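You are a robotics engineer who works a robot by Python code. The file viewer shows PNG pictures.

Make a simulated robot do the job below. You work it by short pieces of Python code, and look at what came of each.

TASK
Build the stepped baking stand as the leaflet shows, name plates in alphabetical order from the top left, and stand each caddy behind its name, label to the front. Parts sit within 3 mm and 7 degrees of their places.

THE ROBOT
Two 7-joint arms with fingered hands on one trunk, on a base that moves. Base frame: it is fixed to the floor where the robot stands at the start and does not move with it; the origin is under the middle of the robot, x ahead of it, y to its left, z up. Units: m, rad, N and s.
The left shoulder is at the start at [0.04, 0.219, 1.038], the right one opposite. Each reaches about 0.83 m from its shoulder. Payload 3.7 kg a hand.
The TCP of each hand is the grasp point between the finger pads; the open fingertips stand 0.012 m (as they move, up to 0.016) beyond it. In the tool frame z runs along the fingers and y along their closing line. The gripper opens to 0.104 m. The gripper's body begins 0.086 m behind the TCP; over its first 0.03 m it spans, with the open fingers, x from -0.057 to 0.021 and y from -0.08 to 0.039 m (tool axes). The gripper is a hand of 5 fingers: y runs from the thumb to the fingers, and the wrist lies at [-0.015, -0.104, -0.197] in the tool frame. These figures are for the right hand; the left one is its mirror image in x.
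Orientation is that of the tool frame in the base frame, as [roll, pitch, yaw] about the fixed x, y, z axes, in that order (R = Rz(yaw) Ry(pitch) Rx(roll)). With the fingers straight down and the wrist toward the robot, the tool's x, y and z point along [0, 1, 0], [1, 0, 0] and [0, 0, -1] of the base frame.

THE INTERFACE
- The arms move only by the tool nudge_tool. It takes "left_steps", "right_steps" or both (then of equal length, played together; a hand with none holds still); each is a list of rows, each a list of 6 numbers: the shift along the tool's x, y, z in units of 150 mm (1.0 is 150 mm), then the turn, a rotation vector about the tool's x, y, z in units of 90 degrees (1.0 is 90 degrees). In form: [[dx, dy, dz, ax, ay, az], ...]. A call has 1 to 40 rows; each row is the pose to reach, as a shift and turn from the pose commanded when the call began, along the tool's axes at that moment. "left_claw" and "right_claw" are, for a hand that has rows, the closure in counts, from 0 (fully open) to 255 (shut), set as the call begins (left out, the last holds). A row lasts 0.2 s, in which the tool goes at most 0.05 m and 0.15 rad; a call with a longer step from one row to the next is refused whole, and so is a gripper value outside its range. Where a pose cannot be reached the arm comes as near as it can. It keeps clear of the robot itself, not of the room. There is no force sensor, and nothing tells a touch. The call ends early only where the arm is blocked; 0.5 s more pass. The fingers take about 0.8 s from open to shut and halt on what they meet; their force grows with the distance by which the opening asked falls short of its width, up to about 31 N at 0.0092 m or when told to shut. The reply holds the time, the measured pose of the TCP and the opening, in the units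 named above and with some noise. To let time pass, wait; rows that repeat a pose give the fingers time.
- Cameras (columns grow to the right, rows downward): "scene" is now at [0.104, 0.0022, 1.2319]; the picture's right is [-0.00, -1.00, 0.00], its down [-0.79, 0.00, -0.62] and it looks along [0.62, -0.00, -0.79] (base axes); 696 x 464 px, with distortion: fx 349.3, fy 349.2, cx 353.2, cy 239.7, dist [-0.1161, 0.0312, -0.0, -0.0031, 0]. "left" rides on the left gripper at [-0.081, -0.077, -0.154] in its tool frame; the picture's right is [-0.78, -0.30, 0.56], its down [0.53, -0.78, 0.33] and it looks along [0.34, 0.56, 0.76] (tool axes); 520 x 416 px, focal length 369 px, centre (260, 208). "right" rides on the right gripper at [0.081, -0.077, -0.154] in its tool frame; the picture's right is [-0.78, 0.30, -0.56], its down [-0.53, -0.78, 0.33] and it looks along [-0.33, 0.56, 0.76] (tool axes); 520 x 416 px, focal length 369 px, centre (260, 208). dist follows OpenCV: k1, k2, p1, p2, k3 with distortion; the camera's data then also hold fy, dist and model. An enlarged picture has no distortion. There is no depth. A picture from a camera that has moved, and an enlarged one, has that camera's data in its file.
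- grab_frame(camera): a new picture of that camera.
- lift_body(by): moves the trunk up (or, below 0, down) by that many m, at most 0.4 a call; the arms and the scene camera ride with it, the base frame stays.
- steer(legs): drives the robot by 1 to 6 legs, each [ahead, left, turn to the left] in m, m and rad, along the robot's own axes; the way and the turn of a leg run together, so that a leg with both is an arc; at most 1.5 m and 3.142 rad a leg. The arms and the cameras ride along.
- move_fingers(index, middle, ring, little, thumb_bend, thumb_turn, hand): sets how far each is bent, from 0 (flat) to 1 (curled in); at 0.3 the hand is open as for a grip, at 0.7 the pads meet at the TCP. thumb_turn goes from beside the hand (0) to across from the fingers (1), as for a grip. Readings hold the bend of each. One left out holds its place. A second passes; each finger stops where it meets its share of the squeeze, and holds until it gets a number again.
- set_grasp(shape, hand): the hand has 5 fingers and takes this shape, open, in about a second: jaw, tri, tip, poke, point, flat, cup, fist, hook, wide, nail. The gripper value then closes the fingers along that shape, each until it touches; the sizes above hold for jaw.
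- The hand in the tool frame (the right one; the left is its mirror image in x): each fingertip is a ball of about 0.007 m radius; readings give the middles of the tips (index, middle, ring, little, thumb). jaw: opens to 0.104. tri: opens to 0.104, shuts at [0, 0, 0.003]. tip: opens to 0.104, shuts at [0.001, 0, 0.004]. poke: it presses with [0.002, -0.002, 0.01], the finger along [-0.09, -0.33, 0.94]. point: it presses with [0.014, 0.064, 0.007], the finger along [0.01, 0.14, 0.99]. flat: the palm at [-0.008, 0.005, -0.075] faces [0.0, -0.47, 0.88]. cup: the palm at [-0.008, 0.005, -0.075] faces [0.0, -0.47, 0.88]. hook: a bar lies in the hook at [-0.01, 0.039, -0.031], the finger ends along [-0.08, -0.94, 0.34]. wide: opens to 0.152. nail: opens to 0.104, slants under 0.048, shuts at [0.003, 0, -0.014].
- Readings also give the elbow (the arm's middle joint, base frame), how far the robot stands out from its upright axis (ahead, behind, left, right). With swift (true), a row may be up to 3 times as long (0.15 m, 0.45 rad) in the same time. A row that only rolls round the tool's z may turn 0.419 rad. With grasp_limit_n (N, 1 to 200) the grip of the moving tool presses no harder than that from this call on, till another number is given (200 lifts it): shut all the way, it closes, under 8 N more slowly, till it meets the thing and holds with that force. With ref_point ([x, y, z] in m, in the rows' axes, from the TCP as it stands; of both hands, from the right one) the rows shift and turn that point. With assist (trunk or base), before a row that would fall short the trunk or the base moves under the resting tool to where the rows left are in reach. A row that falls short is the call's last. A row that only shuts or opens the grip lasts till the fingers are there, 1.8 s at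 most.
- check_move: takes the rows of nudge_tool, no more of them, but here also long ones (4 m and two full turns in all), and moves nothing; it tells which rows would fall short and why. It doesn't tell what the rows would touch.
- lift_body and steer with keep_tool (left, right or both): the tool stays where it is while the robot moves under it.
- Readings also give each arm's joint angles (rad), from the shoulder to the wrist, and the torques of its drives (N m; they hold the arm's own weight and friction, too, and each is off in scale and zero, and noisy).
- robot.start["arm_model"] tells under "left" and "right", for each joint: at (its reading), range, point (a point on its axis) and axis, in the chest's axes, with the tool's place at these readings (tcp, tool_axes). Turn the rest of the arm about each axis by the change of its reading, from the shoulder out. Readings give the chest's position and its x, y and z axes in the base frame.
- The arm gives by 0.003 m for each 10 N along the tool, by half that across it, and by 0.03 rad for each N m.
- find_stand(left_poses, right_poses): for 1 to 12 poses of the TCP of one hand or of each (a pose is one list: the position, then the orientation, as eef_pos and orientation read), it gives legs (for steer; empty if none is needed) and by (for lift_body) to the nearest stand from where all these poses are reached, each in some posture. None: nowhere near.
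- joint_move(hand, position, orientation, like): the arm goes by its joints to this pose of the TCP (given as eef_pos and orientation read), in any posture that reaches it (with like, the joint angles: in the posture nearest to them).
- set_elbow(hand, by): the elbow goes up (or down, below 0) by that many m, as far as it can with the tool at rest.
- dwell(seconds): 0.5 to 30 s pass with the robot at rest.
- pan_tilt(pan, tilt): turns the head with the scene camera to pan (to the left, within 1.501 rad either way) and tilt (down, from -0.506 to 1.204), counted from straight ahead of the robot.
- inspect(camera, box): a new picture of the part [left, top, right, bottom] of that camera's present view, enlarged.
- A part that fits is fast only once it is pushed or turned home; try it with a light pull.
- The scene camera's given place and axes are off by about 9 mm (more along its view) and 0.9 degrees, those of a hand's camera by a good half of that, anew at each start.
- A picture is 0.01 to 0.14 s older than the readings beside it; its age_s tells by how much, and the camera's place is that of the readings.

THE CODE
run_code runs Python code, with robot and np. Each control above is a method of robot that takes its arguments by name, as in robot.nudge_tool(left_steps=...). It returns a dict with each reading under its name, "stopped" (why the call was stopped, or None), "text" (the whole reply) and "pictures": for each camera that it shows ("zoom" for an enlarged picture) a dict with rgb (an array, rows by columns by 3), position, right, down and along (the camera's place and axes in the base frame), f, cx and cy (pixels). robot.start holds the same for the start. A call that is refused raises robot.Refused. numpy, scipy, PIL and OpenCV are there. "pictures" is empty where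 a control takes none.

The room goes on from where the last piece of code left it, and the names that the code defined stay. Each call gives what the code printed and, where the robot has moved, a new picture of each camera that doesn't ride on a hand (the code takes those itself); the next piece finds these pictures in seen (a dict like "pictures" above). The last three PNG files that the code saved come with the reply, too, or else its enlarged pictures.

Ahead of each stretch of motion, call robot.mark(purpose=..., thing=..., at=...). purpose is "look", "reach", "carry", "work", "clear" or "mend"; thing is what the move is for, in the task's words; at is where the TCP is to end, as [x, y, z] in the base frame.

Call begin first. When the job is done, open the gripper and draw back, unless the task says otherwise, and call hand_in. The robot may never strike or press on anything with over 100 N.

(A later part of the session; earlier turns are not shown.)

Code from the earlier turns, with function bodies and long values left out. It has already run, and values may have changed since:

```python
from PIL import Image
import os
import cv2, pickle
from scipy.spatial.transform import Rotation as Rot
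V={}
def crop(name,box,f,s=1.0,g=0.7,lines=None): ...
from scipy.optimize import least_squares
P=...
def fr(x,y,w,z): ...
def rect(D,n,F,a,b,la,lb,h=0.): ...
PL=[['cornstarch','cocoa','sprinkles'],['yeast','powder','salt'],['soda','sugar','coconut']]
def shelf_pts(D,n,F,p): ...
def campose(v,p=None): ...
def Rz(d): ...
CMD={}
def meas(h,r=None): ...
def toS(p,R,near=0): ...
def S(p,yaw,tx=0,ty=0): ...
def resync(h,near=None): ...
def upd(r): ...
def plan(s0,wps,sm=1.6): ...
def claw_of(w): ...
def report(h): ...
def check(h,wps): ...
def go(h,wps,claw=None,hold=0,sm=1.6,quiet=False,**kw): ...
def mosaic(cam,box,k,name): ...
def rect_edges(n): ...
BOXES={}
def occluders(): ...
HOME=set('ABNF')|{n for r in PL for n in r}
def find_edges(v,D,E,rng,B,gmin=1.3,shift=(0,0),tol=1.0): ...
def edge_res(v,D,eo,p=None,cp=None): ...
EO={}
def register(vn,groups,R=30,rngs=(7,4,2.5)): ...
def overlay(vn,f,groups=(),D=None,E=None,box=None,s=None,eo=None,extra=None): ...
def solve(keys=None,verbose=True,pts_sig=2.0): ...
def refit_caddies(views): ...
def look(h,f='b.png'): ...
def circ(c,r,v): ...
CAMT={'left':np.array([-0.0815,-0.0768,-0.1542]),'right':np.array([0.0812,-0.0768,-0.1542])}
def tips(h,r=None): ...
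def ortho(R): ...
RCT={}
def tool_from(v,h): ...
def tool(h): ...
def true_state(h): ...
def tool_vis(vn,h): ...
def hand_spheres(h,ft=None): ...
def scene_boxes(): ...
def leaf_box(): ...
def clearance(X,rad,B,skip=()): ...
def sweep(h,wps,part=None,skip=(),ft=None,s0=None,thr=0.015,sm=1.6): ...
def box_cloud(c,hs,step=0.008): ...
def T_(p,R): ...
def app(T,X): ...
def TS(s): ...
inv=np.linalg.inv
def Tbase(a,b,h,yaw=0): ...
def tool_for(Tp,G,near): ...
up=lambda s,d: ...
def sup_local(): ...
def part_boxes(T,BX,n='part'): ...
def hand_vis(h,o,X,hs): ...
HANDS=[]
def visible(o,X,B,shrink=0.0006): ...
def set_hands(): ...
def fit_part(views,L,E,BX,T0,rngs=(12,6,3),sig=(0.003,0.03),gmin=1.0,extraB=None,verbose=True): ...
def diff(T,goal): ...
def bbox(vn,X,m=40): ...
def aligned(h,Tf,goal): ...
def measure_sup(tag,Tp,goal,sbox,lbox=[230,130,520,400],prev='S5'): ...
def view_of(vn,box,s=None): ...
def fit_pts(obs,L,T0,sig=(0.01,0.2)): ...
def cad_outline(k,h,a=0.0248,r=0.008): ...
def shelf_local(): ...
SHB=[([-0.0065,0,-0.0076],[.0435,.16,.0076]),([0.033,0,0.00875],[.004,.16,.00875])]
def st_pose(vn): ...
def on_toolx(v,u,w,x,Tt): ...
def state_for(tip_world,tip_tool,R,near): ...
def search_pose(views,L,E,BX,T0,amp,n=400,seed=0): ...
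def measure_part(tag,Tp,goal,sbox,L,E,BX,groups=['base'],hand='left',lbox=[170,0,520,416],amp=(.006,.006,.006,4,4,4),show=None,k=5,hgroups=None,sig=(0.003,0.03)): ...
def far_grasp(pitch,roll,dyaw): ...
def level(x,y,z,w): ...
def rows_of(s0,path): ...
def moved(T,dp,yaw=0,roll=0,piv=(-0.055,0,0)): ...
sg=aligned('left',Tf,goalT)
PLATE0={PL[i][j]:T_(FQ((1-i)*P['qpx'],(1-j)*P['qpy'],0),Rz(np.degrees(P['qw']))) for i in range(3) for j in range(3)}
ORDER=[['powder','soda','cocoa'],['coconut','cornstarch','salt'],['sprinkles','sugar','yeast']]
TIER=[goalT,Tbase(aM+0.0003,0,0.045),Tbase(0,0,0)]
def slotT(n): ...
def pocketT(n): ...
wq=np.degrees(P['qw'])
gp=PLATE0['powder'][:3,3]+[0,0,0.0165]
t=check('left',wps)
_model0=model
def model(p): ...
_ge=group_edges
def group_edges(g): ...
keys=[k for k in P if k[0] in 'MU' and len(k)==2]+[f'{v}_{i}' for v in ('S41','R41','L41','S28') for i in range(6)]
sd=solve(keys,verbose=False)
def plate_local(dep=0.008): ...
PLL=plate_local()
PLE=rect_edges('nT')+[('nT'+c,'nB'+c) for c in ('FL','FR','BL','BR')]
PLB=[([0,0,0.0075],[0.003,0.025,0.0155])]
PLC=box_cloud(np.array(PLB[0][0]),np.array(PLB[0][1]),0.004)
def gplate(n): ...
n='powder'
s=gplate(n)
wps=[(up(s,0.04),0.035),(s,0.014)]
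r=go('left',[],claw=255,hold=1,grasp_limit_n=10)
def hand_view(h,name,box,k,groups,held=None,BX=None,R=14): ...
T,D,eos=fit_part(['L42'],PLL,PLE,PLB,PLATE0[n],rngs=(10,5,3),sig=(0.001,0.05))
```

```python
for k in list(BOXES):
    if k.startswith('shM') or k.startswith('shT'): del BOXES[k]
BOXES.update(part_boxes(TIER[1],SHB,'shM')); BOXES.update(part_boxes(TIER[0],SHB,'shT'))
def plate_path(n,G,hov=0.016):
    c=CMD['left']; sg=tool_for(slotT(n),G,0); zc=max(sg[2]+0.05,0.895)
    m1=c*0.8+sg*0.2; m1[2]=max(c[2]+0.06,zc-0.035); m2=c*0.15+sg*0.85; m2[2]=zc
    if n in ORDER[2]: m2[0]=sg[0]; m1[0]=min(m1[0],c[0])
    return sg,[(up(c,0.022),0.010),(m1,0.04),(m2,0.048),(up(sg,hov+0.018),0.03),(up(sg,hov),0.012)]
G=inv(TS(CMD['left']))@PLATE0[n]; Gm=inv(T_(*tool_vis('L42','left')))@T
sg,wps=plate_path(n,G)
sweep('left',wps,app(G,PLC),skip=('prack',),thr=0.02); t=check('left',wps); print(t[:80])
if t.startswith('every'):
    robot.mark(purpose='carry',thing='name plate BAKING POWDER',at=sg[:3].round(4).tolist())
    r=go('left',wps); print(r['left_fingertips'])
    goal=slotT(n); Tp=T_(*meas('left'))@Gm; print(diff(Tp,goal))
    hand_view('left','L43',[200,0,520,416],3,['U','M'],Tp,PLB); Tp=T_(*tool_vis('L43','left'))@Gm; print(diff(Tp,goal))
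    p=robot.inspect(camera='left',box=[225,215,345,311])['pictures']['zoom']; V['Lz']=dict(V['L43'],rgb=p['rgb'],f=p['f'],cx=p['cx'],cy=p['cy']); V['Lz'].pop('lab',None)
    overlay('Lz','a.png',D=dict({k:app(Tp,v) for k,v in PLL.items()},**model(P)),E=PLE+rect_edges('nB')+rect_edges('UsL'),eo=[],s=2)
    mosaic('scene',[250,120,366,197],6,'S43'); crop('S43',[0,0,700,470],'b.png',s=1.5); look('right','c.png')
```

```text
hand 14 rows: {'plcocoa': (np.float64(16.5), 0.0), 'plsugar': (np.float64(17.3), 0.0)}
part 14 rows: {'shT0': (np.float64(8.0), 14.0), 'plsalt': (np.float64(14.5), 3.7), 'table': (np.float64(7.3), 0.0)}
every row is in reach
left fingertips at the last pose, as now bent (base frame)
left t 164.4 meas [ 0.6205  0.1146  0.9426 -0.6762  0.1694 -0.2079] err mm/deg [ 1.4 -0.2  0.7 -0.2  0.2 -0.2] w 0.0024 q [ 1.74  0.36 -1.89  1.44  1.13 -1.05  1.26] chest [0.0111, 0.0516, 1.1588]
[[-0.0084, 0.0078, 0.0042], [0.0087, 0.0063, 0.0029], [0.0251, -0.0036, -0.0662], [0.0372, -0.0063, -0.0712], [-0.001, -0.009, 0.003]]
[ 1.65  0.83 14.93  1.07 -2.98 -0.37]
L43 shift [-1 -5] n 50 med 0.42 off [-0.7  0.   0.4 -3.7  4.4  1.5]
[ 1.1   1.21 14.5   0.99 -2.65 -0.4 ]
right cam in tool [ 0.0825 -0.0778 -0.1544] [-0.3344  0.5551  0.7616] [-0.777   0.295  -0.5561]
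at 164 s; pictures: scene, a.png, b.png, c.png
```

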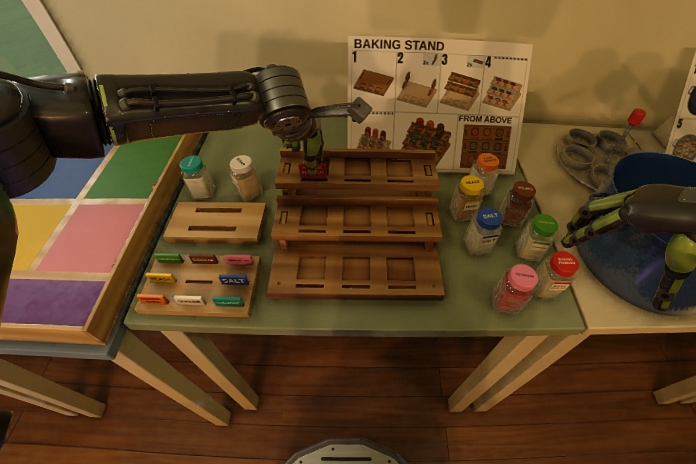

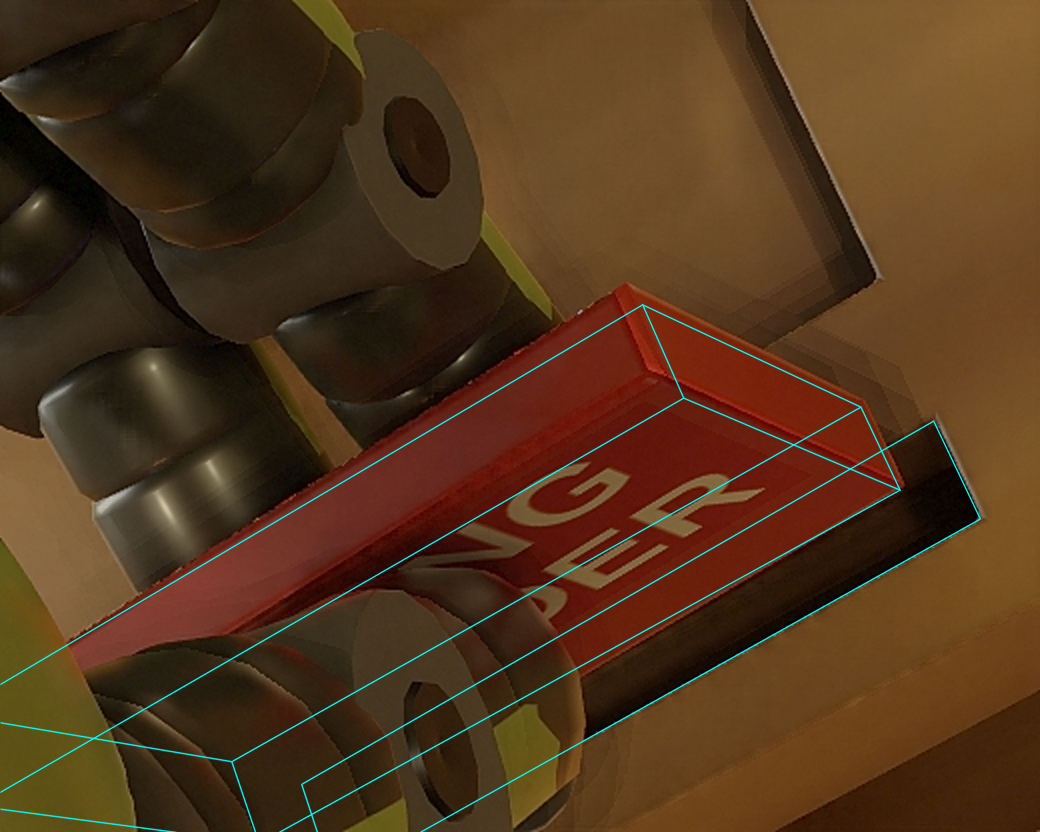

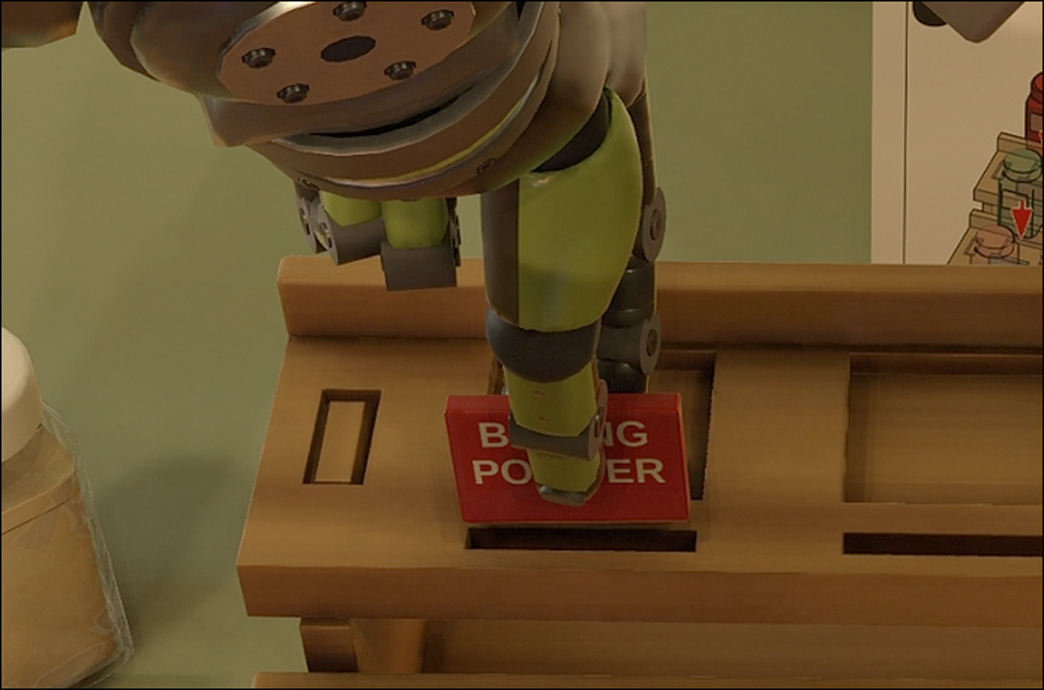

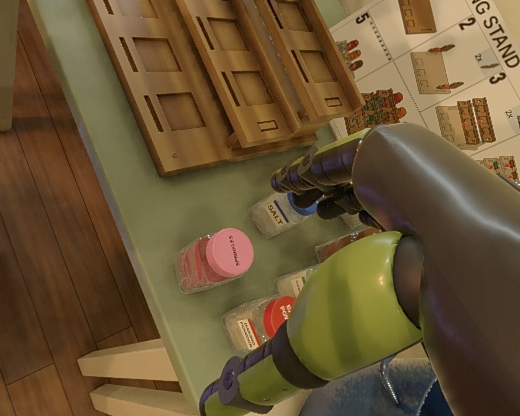

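```python
V['Lz']['name']='L43'
mosaic('scene',[270,140,450,305],6,'S43'); BOXES.update(part_boxes(Tp,PLB,'held')); register('S43',['base','M','U'],R=12); BOXES.pop('held0'); EO.pop('S43')
def hand_tight():
    set_hands()
    for hs in HANDS: hs[:,3]*=np.where(hs[:,3]>0.02,0.75,1.05)
hand_tight()
PLE=rect_edges('nT')+[('nT'+c,'nB'+c) for c in ('FL','FR','BL','BR')]+[('nBFL','nBFR'),('nBFR','nBBR')]
for dep in (0.007,0.008,0.009,0.010):
    L=plate_local(dep); BX=[([0,0,(0.023-dep)/2],[0.003,0.025,(0.023+dep)/2])]
    T1=search_pose(['Lz','S43'],L,PLE,BX,Tp,(.003,.003,.003,5,8,5))
    T,D,eos=fit_part(['Lz','S43'],L,PLE,BX,T1,rngs=(8,4),sig=(0.003,0.1)); print(dep,diff(T,goal),[np.abs(edge_res(V[v],D,e)).mean().round(2) for v,e in eos.items()])
    if dep==0.009:
        overlay('Lz','a.png',D=D,E=PLE,eo=eos['Lz'],s=2); overlay('S43','b.png',D=D,E=PLE,eo=eos['S43'],box=bbox('S43',app(T,PLC),40),s=4)
```

```text
S43 shift [0 0] n 188 med 0.27 off [ 0.1 -0.9  0.2 -1.4 -0.3 -0.1]
fit n {'Lz': 12, 'S43': 12} med 0.26 d [ 0.29  0.14 -0.45 -0.18 -0.17 -0.3 ] sd [0.21 0.14 0.41 0.4  0.25 0.32]
0.007 [ 0.68  0.6  14.02 -1.31  1.15  0.39] [np.float64(0.41), np.float64(1.04)]
fit n {'Lz': 12, 'S43': 10} med 0.18 d [ 0.22  0.22 -0.35 -0.19 -0.08 -0.16] sd [0.23 0.14 0.42 0.34 0.23 0.32]
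0.008 [ 0.63  0.67 14.87 -0.75  0.22  0.69] [np.float64(0.43), np.float64(0.85)]
fit n {'Lz': 14, 'S43': 12} med 0.37 d [ 0.17  0.17 -0.39 -0.58 -0.12 -0.06] sd [0.24 0.15 0.45 0.23 0.24 0.34]
0.009 [ 0.9   0.94 14.9  -0.43 -0.49  0.85] [np.float64(0.58), np.float64(1.03)]
fit n {'Lz': 12, 'S43': 12} med 0.36 d [ 0.27  0.3  -0.29  0.13 -0.15 -0.28] sd [0.25 0.15 0.48 0.29 0.25 0.41]
0.01 [ 1.02  1.09 15.31  0.34 -1.22  1.05] [np.float64(0.44), np.float64(0.93)]
at 164 s; pictures: a.png, b.png
```

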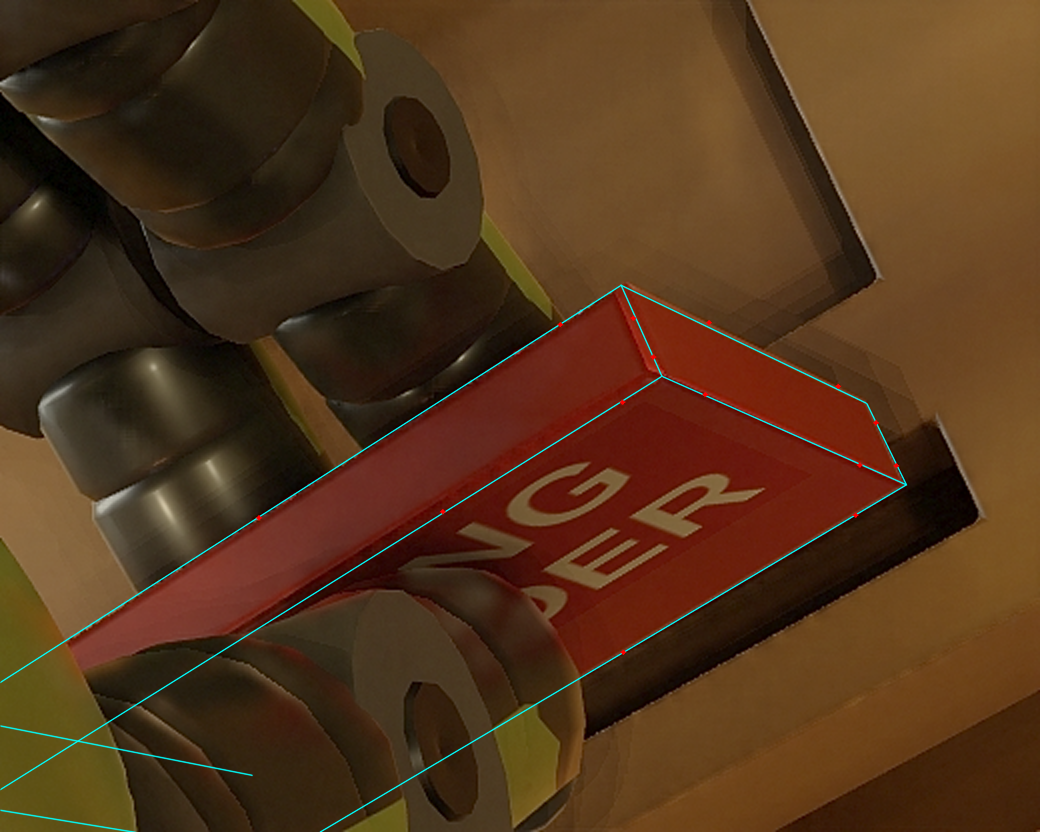

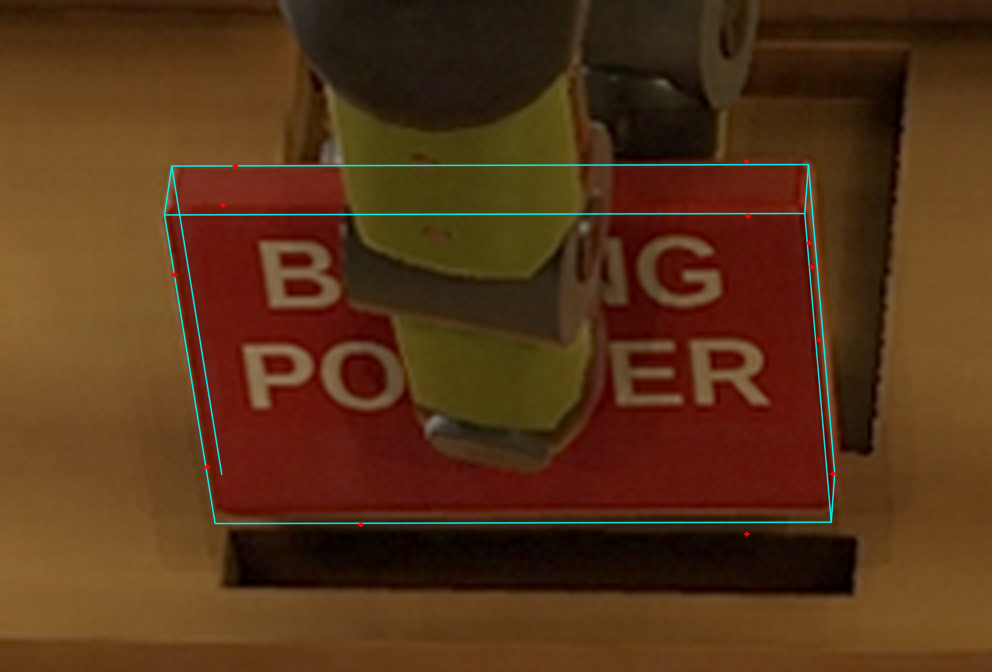

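```python
PLL=plate_local(0.008); PLB=[([0,0,0.0075],[0.003,0.025,0.0155])]
def zoom_view(h,base,box,name):
    p=robot.inspect(camera=h,box=box)['pictures']['zoom']; v=dict(V[base],rgb=p['rgb'],f=p['f'],cx=p['cx'],cy=p['cy']); v.pop('lab',None); V[name]=v; return v
def scene_px(X):
    p=dict(robot.grab_frame(camera='scene')['pictures']['scene'],cam='scene'); o,R=campose(p); Y=(np.atleast_2d(X)-o)@R
    K=np.array([[p['f'],0,p['cx']],[0,p['fy'],p['cy']],[0,0,1]]); return cv2.projectPoints(Y,np.zeros(3),np.zeros(3),K,np.array(p['dist']))[0][:,0]
def scene_box(c,w,h):
    u,v=scene_px(c)[0]; l=int(np.clip(u-w/2,0,696-w)); t=int(np.clip(v-h/2,0,464-h)); return [l,t,l+w,t+h]
def measure_plate(Gm,goal,seated=False,amp=(.003,.003,.003,5,8,5)):
    Tp=T_(*meas('left'))@Gm
    hand_view('left','Lp',[200,0,520,416],2,['base','M','U'],Tp,PLB,R=10); Tp=T_(*tool_vis('Lp','left'))@Gm
    zoom_view('left','Lp',[225,215,345,311],'Lz')
    mosaic('scene',scene_box(goal[:3,3]+[0.0,-0.02,0],190,128),6,'Sp')
    for i in range(6): P[f'Sp_{i}']=0.
    BOXES.update(part_boxes(Tp,PLB,'held')); register('Sp',['base','M','U'],R=12); BOXES.pop('held0'); EO.pop('Sp'); hand_tight()
    E=PLE[:8] if seated else PLE; ex={'slotcover':(app(goal,[0,0,-0.01]),goal[:3,:3],[0.02,0.04,0.0105])} if seated else None
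    T1=search_pose(['Lz','Sp'],PLL,E,PLB,Tp,amp)
    T,D,eos=fit_part(['Lz','Sp'],PLL,E,PLB,T1,rngs=(7,3),sig=(0.003,0.1),extraB=ex); print('plate',diff(T,goal),'vs expected',diff(T,Tp))
    D.update({'g'+k:app(goal,v) for k,v in SLOTL.items()}); Es=E+[('g'+a,'g'+b) for a,b in rect_edges('s')]
    overlay('Lz','t1.png',D=D,E=Es,eo=eos['Lz'],s=1.4); overlay('Sp','t2.png',D=D,E=Es,eo=eos['Sp'],box=bbox('Sp',app(T,PLC),45),s=2.5)
    a,b=np.array(Image.open('t1.png')),np.array(Image.open('t2.png')); H=max(a.shape[0],b.shape[0]); pad=lambda x:np.pad(x,((0,H-x.shape[0]),(0,0),(0,0)))
    os.remove('t1.png');os.remove('t2.png'); Image.fromarray(np.hstack([pad(a),pad(b)])).save('c.png' if seated else 'b.png')
    for i in range(6): P[f'Lp_{i}']=P[f'Lp_{i}']
    return T
SLOTL={}; rect(SLOTL,'s',fr(0,0,0,0),0,0,P['sw'],P['sl'])
T1=search_pose(['Lz','S43'],PLL,PLE,PLB,Tp,(.003,.003,.003,5,8,5)); T,D,eos=fit_part(['Lz','S43'],PLL,PLE,PLB,T1,rngs=(7,3),sig=(0.003,0.1)); print(diff(T,goal))
Gm=inv(T_(*tool_vis('L43','left')))@T
sg=aligned('left',T,goal)
robot.mark(purpose='carry',thing='name plate BAKING POWDER',at=sg[:3].round(4).tolist())
r=go('left',[(up(sg,0.0125),0.003),(up(sg,-0.0015),0.005)],sm=1.0); print(r['left_fingertips'])
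T=measure_plate(Gm,goal,seated=True)
```

```text
fit n {'Lz': 12, 'S43': 12} med 0.28 d [ 0.27  0.24 -0.43 -0.12 -0.08 -0.2 ] sd [0.22 0.14 0.41 0.34 0.23 0.32]
[ 0.68  0.69 14.79 -0.68  0.22  0.65]
left t 165.8 meas [ 0.6188  0.114   0.9261 -1.1347  0.5138 -0.1014] err mm/deg [ 0.5  0.1  0.5  0.  -0.2  0.1] w 0.0024 q [ 1.72  0.35 -1.92  1.44  1.11 -1.03  1.28] chest [0.0122, 0.0507, 1.1611]
[[-0.0084, 0.0078, 0.0042], [0.0087, 0.0063, 0.0029], [0.0251, -0.0036, -0.0662], [0.0372, -0.0063, -0.0712], [-0.001, -0.009, 0.003]]
Lp shift [0 1] n 48 med 0.39 off [-0.6 -1.2  0.1 -3.8  3.8  3.8]
Sp shift [0 1] n 112 med 0.29 off [-0.2 -3.1 -0.1 -4.4  0.2  0. ]
fit n {'Lz': 6, 'Sp': 10} med 0.37 d [ 0.93  0.36  0.35  0.11 -3.2  -0.34] sd [1.21 0.34 0.44 0.73 3.07 0.92]
plate [-1.79 -0.92  0.31 -0.5   2.09 -0.39] vs expected [-1.51 -0.46  1.36 -0.27  1.73 -0.5 ]
at 166 s; pictures: scene, c.png
```

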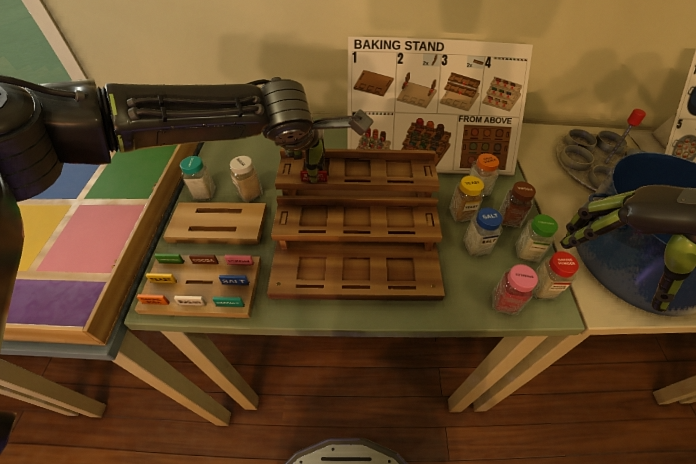

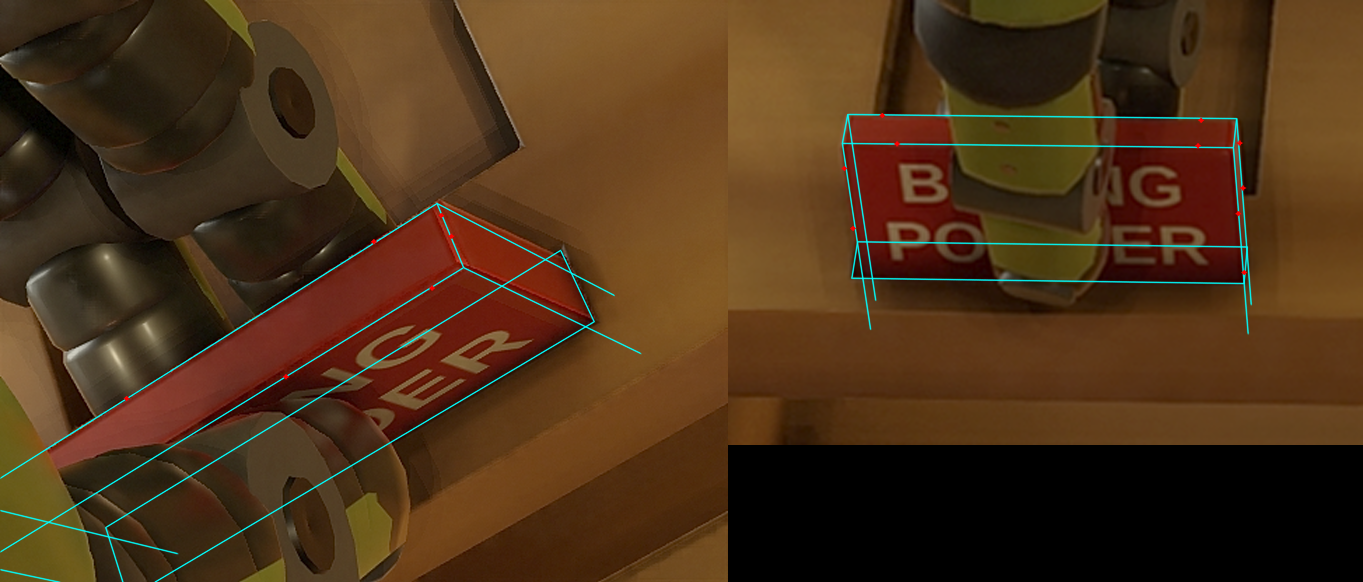

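```python
NAME=dict(powder='BAKING POWDER',soda='BAKING SODA',cocoa='COCOA',coconut='COCONUT',cornstarch='CORNSTARCH',salt='SALT',sprinkles='SPRINKLES',sugar='SUGAR',yeast='YEAST')
PLACED=[]
def go_pre(h,wps,pre,claw,sm=1.6,**kw):
    path=np.vstack([[CMD[h]]*pre,plan(CMD[h],wps,sm)]); assert len(path)<=40
    r=upd(robot.nudge_tool(**{h+'_steps':rows_of(CMD[h],path),h+'_claw':claw},**kw)); CMD[h]=path[-1].copy(); report(h); return r
def fetch_plate(n,prev):
    global Gm,goal
    c=CMD['left']; s=gplate(n)
    PLACED.append(prev); BOXES.update(part_boxes(slotT(prev),PLB,'set'+prev))
    robot.mark(purpose='clear',thing='name plate '+NAME[prev],at=up(c,0.035)[:3].round(4).tolist())
    go_pre('left',[(up(c,0.0015),0.006)],1,claw_of(0.024),sm=0.3)
    zc=max(c[2]+0.05,0.90); m1=c*0.85+s*0.15; m1[2]=zc; m2=c*0.15+s*0.85; m2[2]=max(s[2]+0.06,zc-0.05)
    if prev in ORDER[2]: m1[0]=c[0]; m2[0]=min(m2[0],s[0])
    wps=[(up(c,0.032),0.016),(m1,0.04),(m2,0.048),(up(s,0.035),0.035),(s,0.014)]
    sweep('left',wps,thr=0.008,skip=('pl'+n,'set'+prev+'0','prack','table')); t=check('left',wps)
    if not t.startswith('every'): print(t); return False
    robot.mark(purpose='reach',thing='name plate '+NAME[n],at=s[:3].round(4).tolist())
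    r=go('left',wps)
    if r['stopped'] or np.abs(meas('left')[0]-s[:3]).max()>0.004: print('off'); return False
    r=go('left',[],claw=255,hold=1,grasp_limit_n=10,quiet=True); ft=np.array(r['left_fingertips']); print(ft[[0,1,4]].tolist(),r['left_gripper_width'])
    if (ft[0,1]+ft[1,1])/2-ft[4,1]>0.025: print('not closed'); return False
    HOME.discard(n)
    hand_view('left','Lp',[200,0,520,416],2,['racks','plates'],PLATE0[n],PLB,R=10)
    Gm=inv(T_(*tool_vis('Lp','left')))@PLATE0[n]; print('grip',Gm[:3,3])
    G=inv(TS(CMD['left']))@PLATE0[n]; sg,wps=plate_path(n,G)
    sweep('left',wps,app(G,PLC),skip=('prack','table'),thr=0.007); t=check('left',wps)
    if not t.startswith('every'): print(t); return False
    robot.mark(purpose='carry',thing='name plate '+NAME[n],at=sg[:3].round(4).tolist())
    r=go('left',wps); goal=slotT(n); print(np.array(r['left_fingertips'])[[0,1,4]].tolist()); return not r['stopped']
def seat_plate(T):
    global Gm
    Gm=inv(T_(*tool_vis('Lp','left')))@T; sg=aligned('left',T,goal); z=diff(T,goal)[2]/1000
    r=go('left',[(up(sg,min(0.013,z)),0.003),(up(sg,-0.002),0.005)],sm=1.0)
    return measure_plate(Gm,goal,seated=True,amp=(.002,.002,.004,3,5,3))
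n='soda'
if fetch_plate(n,'powder'): T=measure_plate(Gm,goal)
```

```text
left t 167.5 meas [ 0.6181  0.1135  0.9274 -1.1341  0.6308  0.0215] err mm/deg [-0.2 -0.4  0.3  0.  -0.   0.2] w 0.0259 q [ 1.72  0.35 -1.92  1.44  1.11 -1.03  1.28] chest [0.0121, 0.0507, 1.1611]
hand 16 rows: {}
left t 171.6 meas [ 0.3986  0.3968  0.8326 -0.6187  0.0538 -0.321 ] err mm/deg [ 0.5  0.9  0.7 -0.2  0.1 -0.3] w 0.0259 q [ 1.61  1.49 -2.14  2.21  0.58 -0.77  1.18] chest [0.0089, 0.0526, 1.165]
[[-0.0084, 0.0083, 0.0046], [0.0094, 0.0079, 0.0039], [-0.0001, -0.0088, 0.0027]] 0.0039
Lp shift [-4 -1] n 42 med 0.3 off [ 0.8  0.4 -1.1 -0.3  3.  -2.6]
grip [0.0004 0.0007 0.0181]
hand 17 rows: {}
part 17 rows: {}
left t 177.6 meas [ 0.6181  0.0318  0.9399 -0.5613  0.057  -0.0345] err mm/deg [-0.2  1.  -2.  -0.   0.1 -0. ] w 0.0034 q [ 1.67  0.14 -1.8   1.27  1.1  -1.14  1.29] chest [0.0106, 0.0516, 1.1592]
[[-0.0082, 0.0081, 0.0021], [0.0097, 0.0067, 0.0044], [0.0002, -0.009, 0.0019]]
Lp shift [5 3] n 52 med 0.33 off [-0.4 -1.3  0.2 -4.   4.8  2.1]
Sp shift [0 1] n 124 med 0.3 off [ 0.2 -2.7  0.2 -3.8 -0.3  0.4]
fit n {'Lz': 14, 'Sp': 14} med 0.44 d [ 0.47 -0.04 -0.18 -0.24 -0.9  -1.21] sd [0.22 0.14 0.38 0.29 0.28 0.36]
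plate [-0.81  0.47 14.78 -1.95  1.59  1.63] vs expected [-1.6  -0.24  1.51 -2.08  1.    1.64]
at 178 s; pictures: scene, b.png
```

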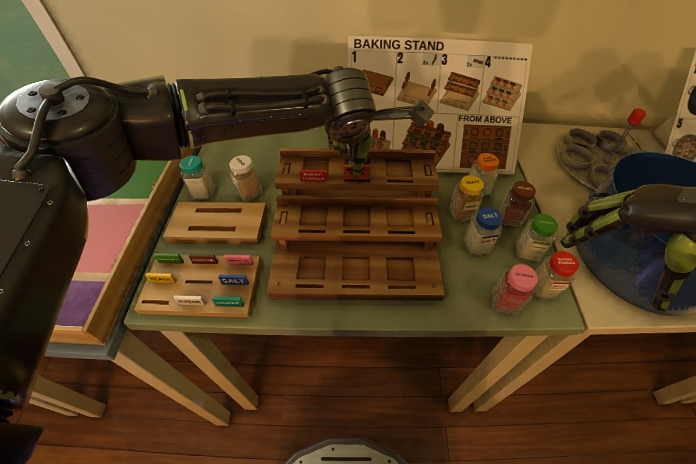

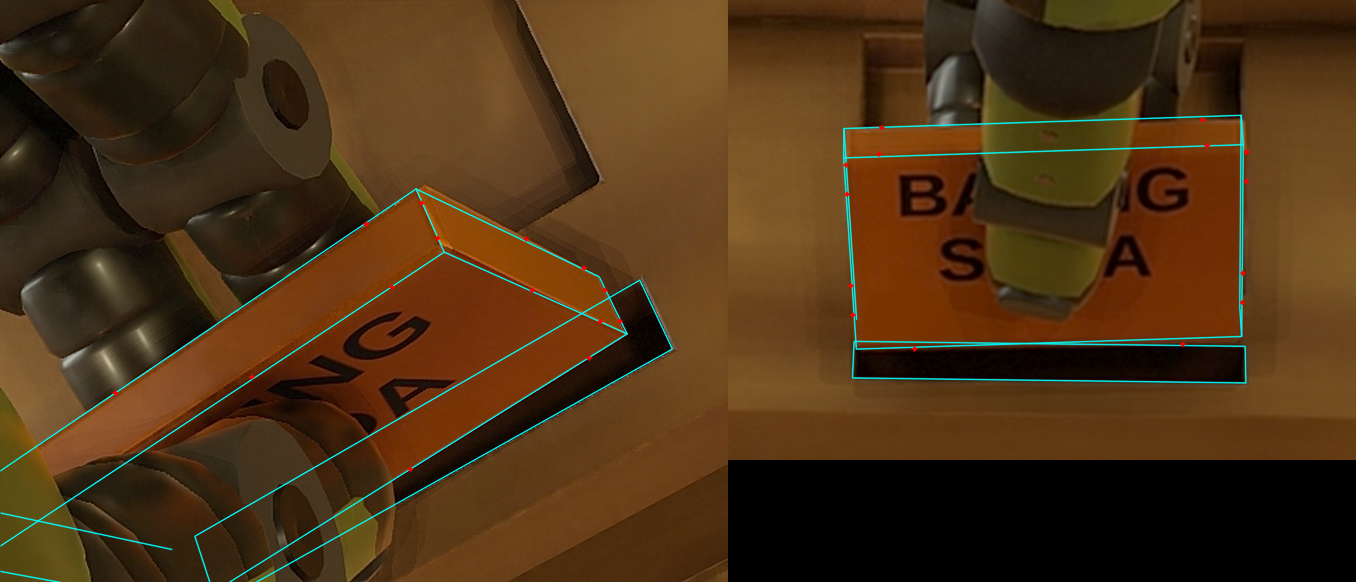

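```python
def sil_edges(vn,T,seated=False):
    o=app(inv(T),campose(V[vn])[0]); vis=dict(F=o[0]<-0.003,B=o[0]>0.003,L=o[1]>0.025,R=o[1]<-0.025,T=True,D=False); E=[]
    for a,b,f in [('BL','BR','B'),('BR','FR','R'),('FR','FL','F'),('FL','BL','L')]:
        if not vis[f]: E.append(('nT'+a,'nT'+b))
        elif not seated: E.append(('nB'+a,'nB'+b))
    for c in ('FL','FR','BL','BR'):
        if vis[c[0]]!=vis[c[1]]: E.append(('nT'+c,'nB'+c))
    return E
def fit_plate(views,T0,seated=False,goal=None,rngs=(8,5,3),prior=None,sig=(0.002,0.05)):
    prior=T0 if prior is None else prior; keys=list(PLL);XL=np.array([PLL[k] for k in keys])
    mk=lambda x:prior@T_(x[:3],Rot.from_rotvec(x[3:]).as_matrix()); mkD=lambda x:dict(zip(keys,app(mk(x),XL)))
    d=inv(prior)@T0; x=np.r_[d[:3,3],Rot.from_matrix(d[:3,:3]).as_rotvec()]
    for rng in rngs:
        B=occluders()
        for k in [k for k in B if k.startswith('set') and np.linalg.norm(B[k][0]-T0[:3,3])<0.02]: del B[k]
        if seated: B['cover']=(app(goal,[0,0,-0.01]),goal[:3,:3],[0.02,0.04,0.0105])
        eos={vn:find_edges(V[vn],mkD(x),sil_edges(vn,mk(x),seated),rng*(1 if vn[0]!='S' else 0.7),B,gmin=1.0) for vn in views}; cps={vn:campose(V[vn]) for vn in views}
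        # the top front edge, which is bevelled, counts less
        e2={vn:find_edges(V[vn],mkD(x),[('nTFL','nTFR')],rng*0.7,B,gmin=1.0) for vn in views}
        def res(x):
            D=mkD(x);return np.concatenate([edge_res(V[vn],D,eo,cp=cps[vn]) for vn,eo in eos.items() if eo]+[0.3*edge_res(V[vn],D,eo,cp=cps[vn]) for vn,eo in e2.items() if eo]+[x/np.array([sig[0]]*3+[sig[1]]*3)])
        s=least_squares(res,x,x_scale=0.002,loss='soft_l1',f_scale=1.0);x=s.x
    sd=np.sqrt(np.diag(np.linalg.inv(s.jac.T@s.jac))); print('n',{k:len(e) for k,e in eos.items()},'rms',np.sqrt((s.fun[:-6]**2).mean()).round(2),'sd',np.r_[sd[:3]*1000,np.degrees(sd[3:])].round(2))
    return mk(x),mkD(x),eos
def show_plate(T,D,eos,goal,f):
    D=dict(D,**{'g'+k:app(goal,v) for k,v in SLOTL.items()}); ims=[]
    for vn,kw in (('Lz',dict(s=1.4)),('Sp',dict(box=bbox('Sp',app(T,PLC),45),s=2.5))):
        overlay(vn,'t1.png',D=D,E=sil_edges(vn,T)+[('g'+a,'g'+b) for a,b in rect_edges('s')],eo=eos[vn],**kw); ims.append(np.array(Image.open('t1.png'))); os.remove('t1.png')
    H=max(a.shape[0] for a in ims); Image.fromarray(np.hstack([np.pad(x,((0,H-x.shape[0]),(0,0),(0,0))) for x in ims])).save(f)
def measure_plate(Gm,goal,seated=False,amp=(.003,.003,.003,5,8,5)):
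    Tp=T_(*meas('left'))@Gm
    hand_view('left','Lp',[200,0,520,416],2,['base','M','U'],Tp,PLB,R=10); Tp=T_(*tool_vis('Lp','left'))@Gm
    zoom_view('left','Lp',[225,215,345,311],'Lz')
    mosaic('scene',scene_box(goal[:3,3]+[0.0,-0.02,0],190,128),6,'Sp')
    for i in range(6): P[f'Sp_{i}']=0.
    BOXES.update(part_boxes(Tp,PLB,'held')); register('Sp',['base','M','U'],R=12); BOXES.pop('held0'); EO.pop('Sp'); hand_tight()
    T1=Tp if seated else search_pose(['Lz','Sp'],PLL,PLE,PLB,Tp,amp)
    T,D,eos=fit_plate(['Lz','Sp'],T1,seated,goal,prior=Tp,rngs=(14,8,4) if seated else (9,5,3)); print('plate',diff(T,goal),'vs expected',diff(T,Tp))
    show_plate(T,D,eos,goal,'c.png' if seated else 'b.png'); return T
T2,D,eos=fit_plate(['Lz','Sp'],T); print(diff(T2,goal)); show_plate(T2,D,eos,goal,'b.png')
if np.abs(diff(T2,T)[:3]).max()<1.2: T=seat_plate(T2)
```

```text
n {'Lz': 8, 'Sp': 8} rms 0.9 sd [0.22 0.15 0.42 0.75 0.3  0.5 ]
[-0.81  0.47 14.78 -1.95  1.59  1.63]
left t 179.3 meas [ 0.6179  0.03    0.9267 -2.0779  1.8897 -1.6499] err mm/deg [-0.7  0.3  1.6  0.1 -0.  -0. ] w 0.0034 q [ 1.66  0.13 -1.85  1.28  1.06 -1.12  1.31] chest [0.0104, 0.0499, 1.1612]
Lp shift [ 3 -1] n 48 med 0.3 off [-0.9 -1.   1.7 -4.3  6.5  2.3]
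Sp shift [0 1] n 128 med 0.24 off [ 0.1 -1.8  0.3 -2.4 -0.2  0.5]
n {'Lz': 2, 'Sp': 6} rms 0.91 sd [0.99 0.39 0.68 1.42 2.26 1.14]
plate [ 0.04  0.05  0.48 -0.16  0.07  0.09] vs expected [-0. -0. -0.  0.  0.  0.]
at 179 s; pictures: scene, b.png, c.png
```

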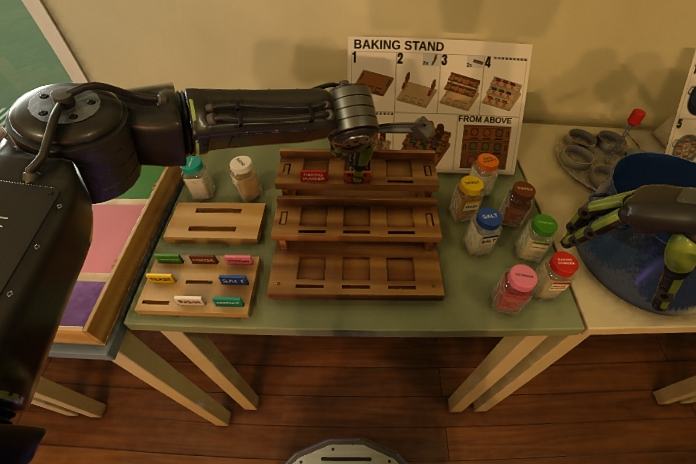

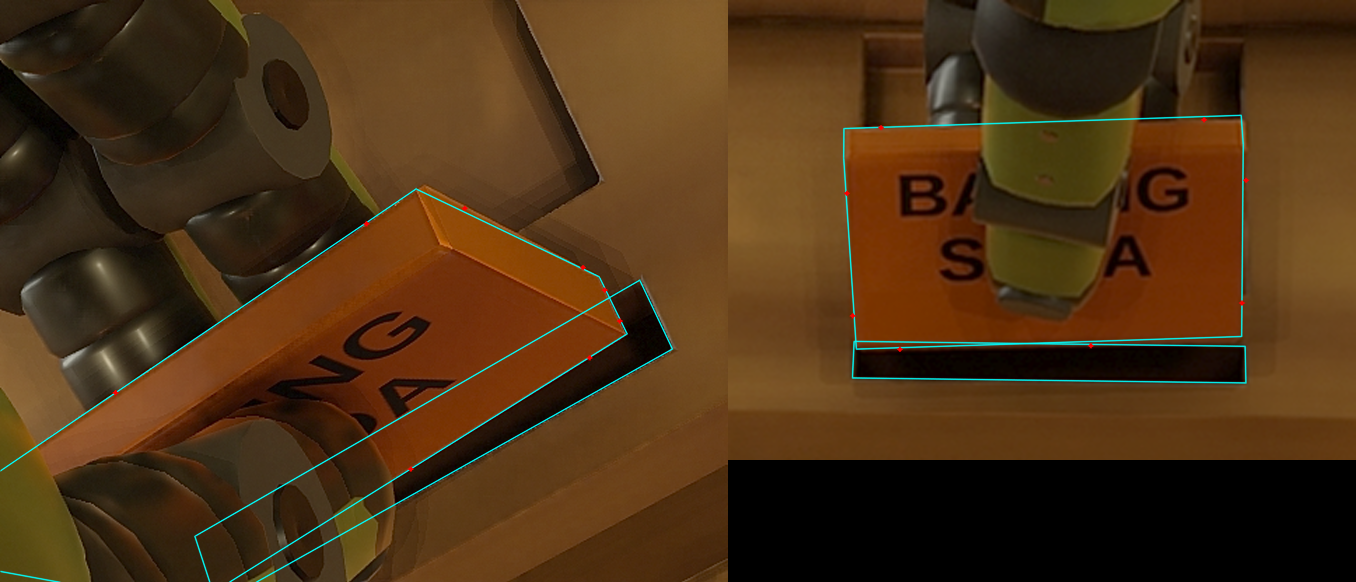

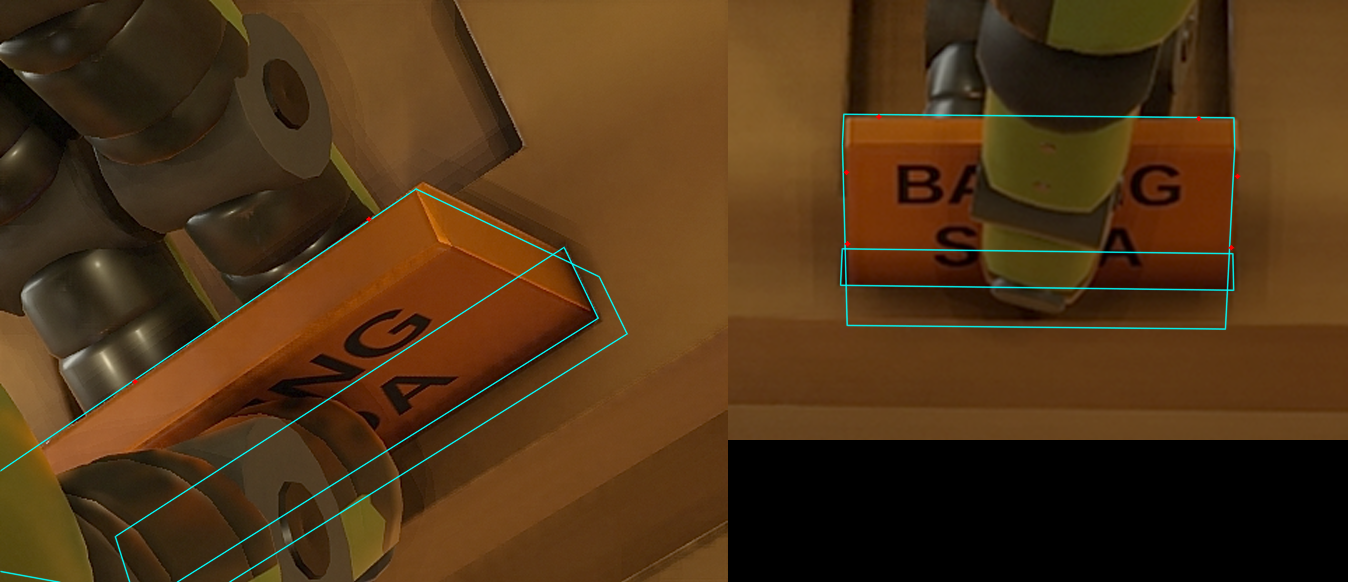

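```python
import inspect as _i
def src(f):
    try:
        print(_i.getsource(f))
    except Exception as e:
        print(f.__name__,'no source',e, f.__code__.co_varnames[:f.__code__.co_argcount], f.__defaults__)
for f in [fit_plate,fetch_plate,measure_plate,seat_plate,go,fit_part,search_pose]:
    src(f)
print(CMD, PLACED.keys() if hasattr(PLACED,'keys') else PLACED, HOME.keys() if hasattr(HOME,'keys') else HOME)
```

```text
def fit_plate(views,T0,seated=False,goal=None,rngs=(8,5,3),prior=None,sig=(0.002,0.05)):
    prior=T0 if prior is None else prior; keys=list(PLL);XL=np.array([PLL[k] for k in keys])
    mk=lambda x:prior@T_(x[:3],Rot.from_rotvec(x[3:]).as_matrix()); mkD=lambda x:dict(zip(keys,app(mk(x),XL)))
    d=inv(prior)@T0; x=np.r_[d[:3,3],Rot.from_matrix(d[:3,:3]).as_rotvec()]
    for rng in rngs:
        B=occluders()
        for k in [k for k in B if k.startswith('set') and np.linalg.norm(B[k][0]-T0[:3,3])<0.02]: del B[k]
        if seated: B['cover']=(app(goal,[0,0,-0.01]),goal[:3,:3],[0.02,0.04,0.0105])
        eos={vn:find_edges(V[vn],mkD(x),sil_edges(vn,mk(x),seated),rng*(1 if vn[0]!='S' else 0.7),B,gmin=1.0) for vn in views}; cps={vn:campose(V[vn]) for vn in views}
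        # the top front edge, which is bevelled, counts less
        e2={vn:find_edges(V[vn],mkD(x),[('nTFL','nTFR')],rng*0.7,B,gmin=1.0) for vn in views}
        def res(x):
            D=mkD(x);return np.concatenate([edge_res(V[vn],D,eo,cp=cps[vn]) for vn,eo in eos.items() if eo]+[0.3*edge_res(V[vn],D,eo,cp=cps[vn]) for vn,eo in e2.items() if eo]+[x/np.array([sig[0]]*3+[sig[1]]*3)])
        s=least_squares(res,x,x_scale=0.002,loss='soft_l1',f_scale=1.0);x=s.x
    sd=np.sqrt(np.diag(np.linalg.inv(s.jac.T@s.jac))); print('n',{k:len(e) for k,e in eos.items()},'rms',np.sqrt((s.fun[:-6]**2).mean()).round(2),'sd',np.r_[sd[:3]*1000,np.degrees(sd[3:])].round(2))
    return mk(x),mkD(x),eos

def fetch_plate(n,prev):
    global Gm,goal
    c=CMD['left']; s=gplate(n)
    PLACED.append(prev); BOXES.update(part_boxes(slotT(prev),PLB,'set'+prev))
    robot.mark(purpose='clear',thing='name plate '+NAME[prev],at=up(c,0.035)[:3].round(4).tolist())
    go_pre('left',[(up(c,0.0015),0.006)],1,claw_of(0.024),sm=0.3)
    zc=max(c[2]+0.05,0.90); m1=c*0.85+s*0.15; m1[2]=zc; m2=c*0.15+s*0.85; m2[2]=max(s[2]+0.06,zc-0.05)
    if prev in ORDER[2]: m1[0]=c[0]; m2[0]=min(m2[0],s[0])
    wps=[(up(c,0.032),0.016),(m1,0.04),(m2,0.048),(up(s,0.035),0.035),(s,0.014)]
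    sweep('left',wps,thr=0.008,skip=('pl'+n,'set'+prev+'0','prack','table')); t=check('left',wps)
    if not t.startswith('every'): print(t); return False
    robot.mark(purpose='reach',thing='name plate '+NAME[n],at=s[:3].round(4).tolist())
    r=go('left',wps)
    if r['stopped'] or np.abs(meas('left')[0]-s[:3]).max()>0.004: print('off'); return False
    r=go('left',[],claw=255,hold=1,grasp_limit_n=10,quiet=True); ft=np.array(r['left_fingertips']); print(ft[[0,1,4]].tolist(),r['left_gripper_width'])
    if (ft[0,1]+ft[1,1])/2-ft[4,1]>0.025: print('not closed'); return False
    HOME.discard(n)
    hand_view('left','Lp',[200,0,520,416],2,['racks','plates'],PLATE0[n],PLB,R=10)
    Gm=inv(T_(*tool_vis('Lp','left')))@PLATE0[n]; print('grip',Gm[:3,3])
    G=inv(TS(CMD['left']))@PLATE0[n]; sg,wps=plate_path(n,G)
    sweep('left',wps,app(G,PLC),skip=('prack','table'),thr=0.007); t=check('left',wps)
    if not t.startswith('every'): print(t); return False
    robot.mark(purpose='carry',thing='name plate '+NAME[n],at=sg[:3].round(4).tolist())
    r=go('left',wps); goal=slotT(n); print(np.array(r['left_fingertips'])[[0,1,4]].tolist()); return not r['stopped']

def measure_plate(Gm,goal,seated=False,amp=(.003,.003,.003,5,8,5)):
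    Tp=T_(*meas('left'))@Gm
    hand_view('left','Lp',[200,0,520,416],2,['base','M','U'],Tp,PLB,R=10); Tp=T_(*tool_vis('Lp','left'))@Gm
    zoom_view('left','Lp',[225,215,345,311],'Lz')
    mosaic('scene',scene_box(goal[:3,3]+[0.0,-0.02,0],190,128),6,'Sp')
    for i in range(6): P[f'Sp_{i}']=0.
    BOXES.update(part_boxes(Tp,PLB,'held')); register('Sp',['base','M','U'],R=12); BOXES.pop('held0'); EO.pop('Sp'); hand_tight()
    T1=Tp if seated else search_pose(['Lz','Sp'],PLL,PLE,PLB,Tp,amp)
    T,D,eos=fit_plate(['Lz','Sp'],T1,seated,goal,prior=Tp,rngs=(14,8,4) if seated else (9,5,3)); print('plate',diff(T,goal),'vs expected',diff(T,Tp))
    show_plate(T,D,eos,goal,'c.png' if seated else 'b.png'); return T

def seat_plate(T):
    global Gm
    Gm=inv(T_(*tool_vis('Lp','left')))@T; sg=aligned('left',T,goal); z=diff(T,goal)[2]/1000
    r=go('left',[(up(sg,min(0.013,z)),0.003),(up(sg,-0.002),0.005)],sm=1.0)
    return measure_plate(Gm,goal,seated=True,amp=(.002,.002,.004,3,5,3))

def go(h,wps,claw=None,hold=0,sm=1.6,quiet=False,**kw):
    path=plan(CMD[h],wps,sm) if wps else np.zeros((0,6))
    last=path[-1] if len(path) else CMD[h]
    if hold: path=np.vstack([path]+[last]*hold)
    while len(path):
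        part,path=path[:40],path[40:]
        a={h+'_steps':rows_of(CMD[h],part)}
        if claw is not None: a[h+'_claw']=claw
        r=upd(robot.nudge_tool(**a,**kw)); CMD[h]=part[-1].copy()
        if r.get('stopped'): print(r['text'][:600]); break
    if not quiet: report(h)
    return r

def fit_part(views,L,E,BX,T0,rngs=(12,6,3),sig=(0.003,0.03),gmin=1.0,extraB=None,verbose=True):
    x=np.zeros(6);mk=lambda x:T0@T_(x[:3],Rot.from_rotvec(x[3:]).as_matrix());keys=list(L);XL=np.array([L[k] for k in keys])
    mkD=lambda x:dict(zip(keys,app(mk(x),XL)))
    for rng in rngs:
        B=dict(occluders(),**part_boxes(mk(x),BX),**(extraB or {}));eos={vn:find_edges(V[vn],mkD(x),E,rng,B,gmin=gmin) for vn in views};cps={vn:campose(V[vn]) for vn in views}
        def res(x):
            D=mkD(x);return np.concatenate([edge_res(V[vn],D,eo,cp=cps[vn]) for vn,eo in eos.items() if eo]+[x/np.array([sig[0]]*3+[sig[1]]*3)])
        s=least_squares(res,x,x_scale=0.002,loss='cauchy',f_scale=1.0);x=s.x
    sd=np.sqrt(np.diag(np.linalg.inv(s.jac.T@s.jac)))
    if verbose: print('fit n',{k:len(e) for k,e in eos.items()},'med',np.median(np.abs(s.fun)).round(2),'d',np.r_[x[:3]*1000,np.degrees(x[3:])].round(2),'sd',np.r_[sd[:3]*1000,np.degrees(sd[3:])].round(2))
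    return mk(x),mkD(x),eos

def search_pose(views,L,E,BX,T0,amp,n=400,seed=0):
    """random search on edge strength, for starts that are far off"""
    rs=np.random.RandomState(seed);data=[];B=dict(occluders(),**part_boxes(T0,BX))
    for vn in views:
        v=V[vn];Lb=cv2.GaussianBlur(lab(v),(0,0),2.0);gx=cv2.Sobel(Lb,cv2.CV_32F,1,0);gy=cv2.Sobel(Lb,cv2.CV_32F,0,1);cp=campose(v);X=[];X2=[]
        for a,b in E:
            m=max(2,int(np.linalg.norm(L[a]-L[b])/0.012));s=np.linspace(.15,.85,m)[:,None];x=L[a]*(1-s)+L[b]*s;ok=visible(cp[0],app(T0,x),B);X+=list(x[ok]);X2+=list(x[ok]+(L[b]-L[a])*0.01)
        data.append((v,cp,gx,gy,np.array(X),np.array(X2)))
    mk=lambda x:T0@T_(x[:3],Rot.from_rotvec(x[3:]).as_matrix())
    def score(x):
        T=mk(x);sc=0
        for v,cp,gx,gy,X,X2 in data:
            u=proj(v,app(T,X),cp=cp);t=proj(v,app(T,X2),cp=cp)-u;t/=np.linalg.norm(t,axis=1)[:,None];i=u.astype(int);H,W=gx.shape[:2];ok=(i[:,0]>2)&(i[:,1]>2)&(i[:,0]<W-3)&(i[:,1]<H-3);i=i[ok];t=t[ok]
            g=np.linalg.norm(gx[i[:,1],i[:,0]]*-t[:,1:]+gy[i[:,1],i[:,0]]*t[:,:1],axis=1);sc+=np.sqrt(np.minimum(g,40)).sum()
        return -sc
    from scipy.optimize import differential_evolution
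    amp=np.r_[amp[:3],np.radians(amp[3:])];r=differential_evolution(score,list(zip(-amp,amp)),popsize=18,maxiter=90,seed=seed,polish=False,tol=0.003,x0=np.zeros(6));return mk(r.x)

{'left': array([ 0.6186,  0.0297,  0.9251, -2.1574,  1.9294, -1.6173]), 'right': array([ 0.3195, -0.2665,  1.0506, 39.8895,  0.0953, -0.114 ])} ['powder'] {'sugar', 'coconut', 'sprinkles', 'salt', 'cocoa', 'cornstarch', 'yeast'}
at 179 s; pictures: none, as the robot has not moved
```

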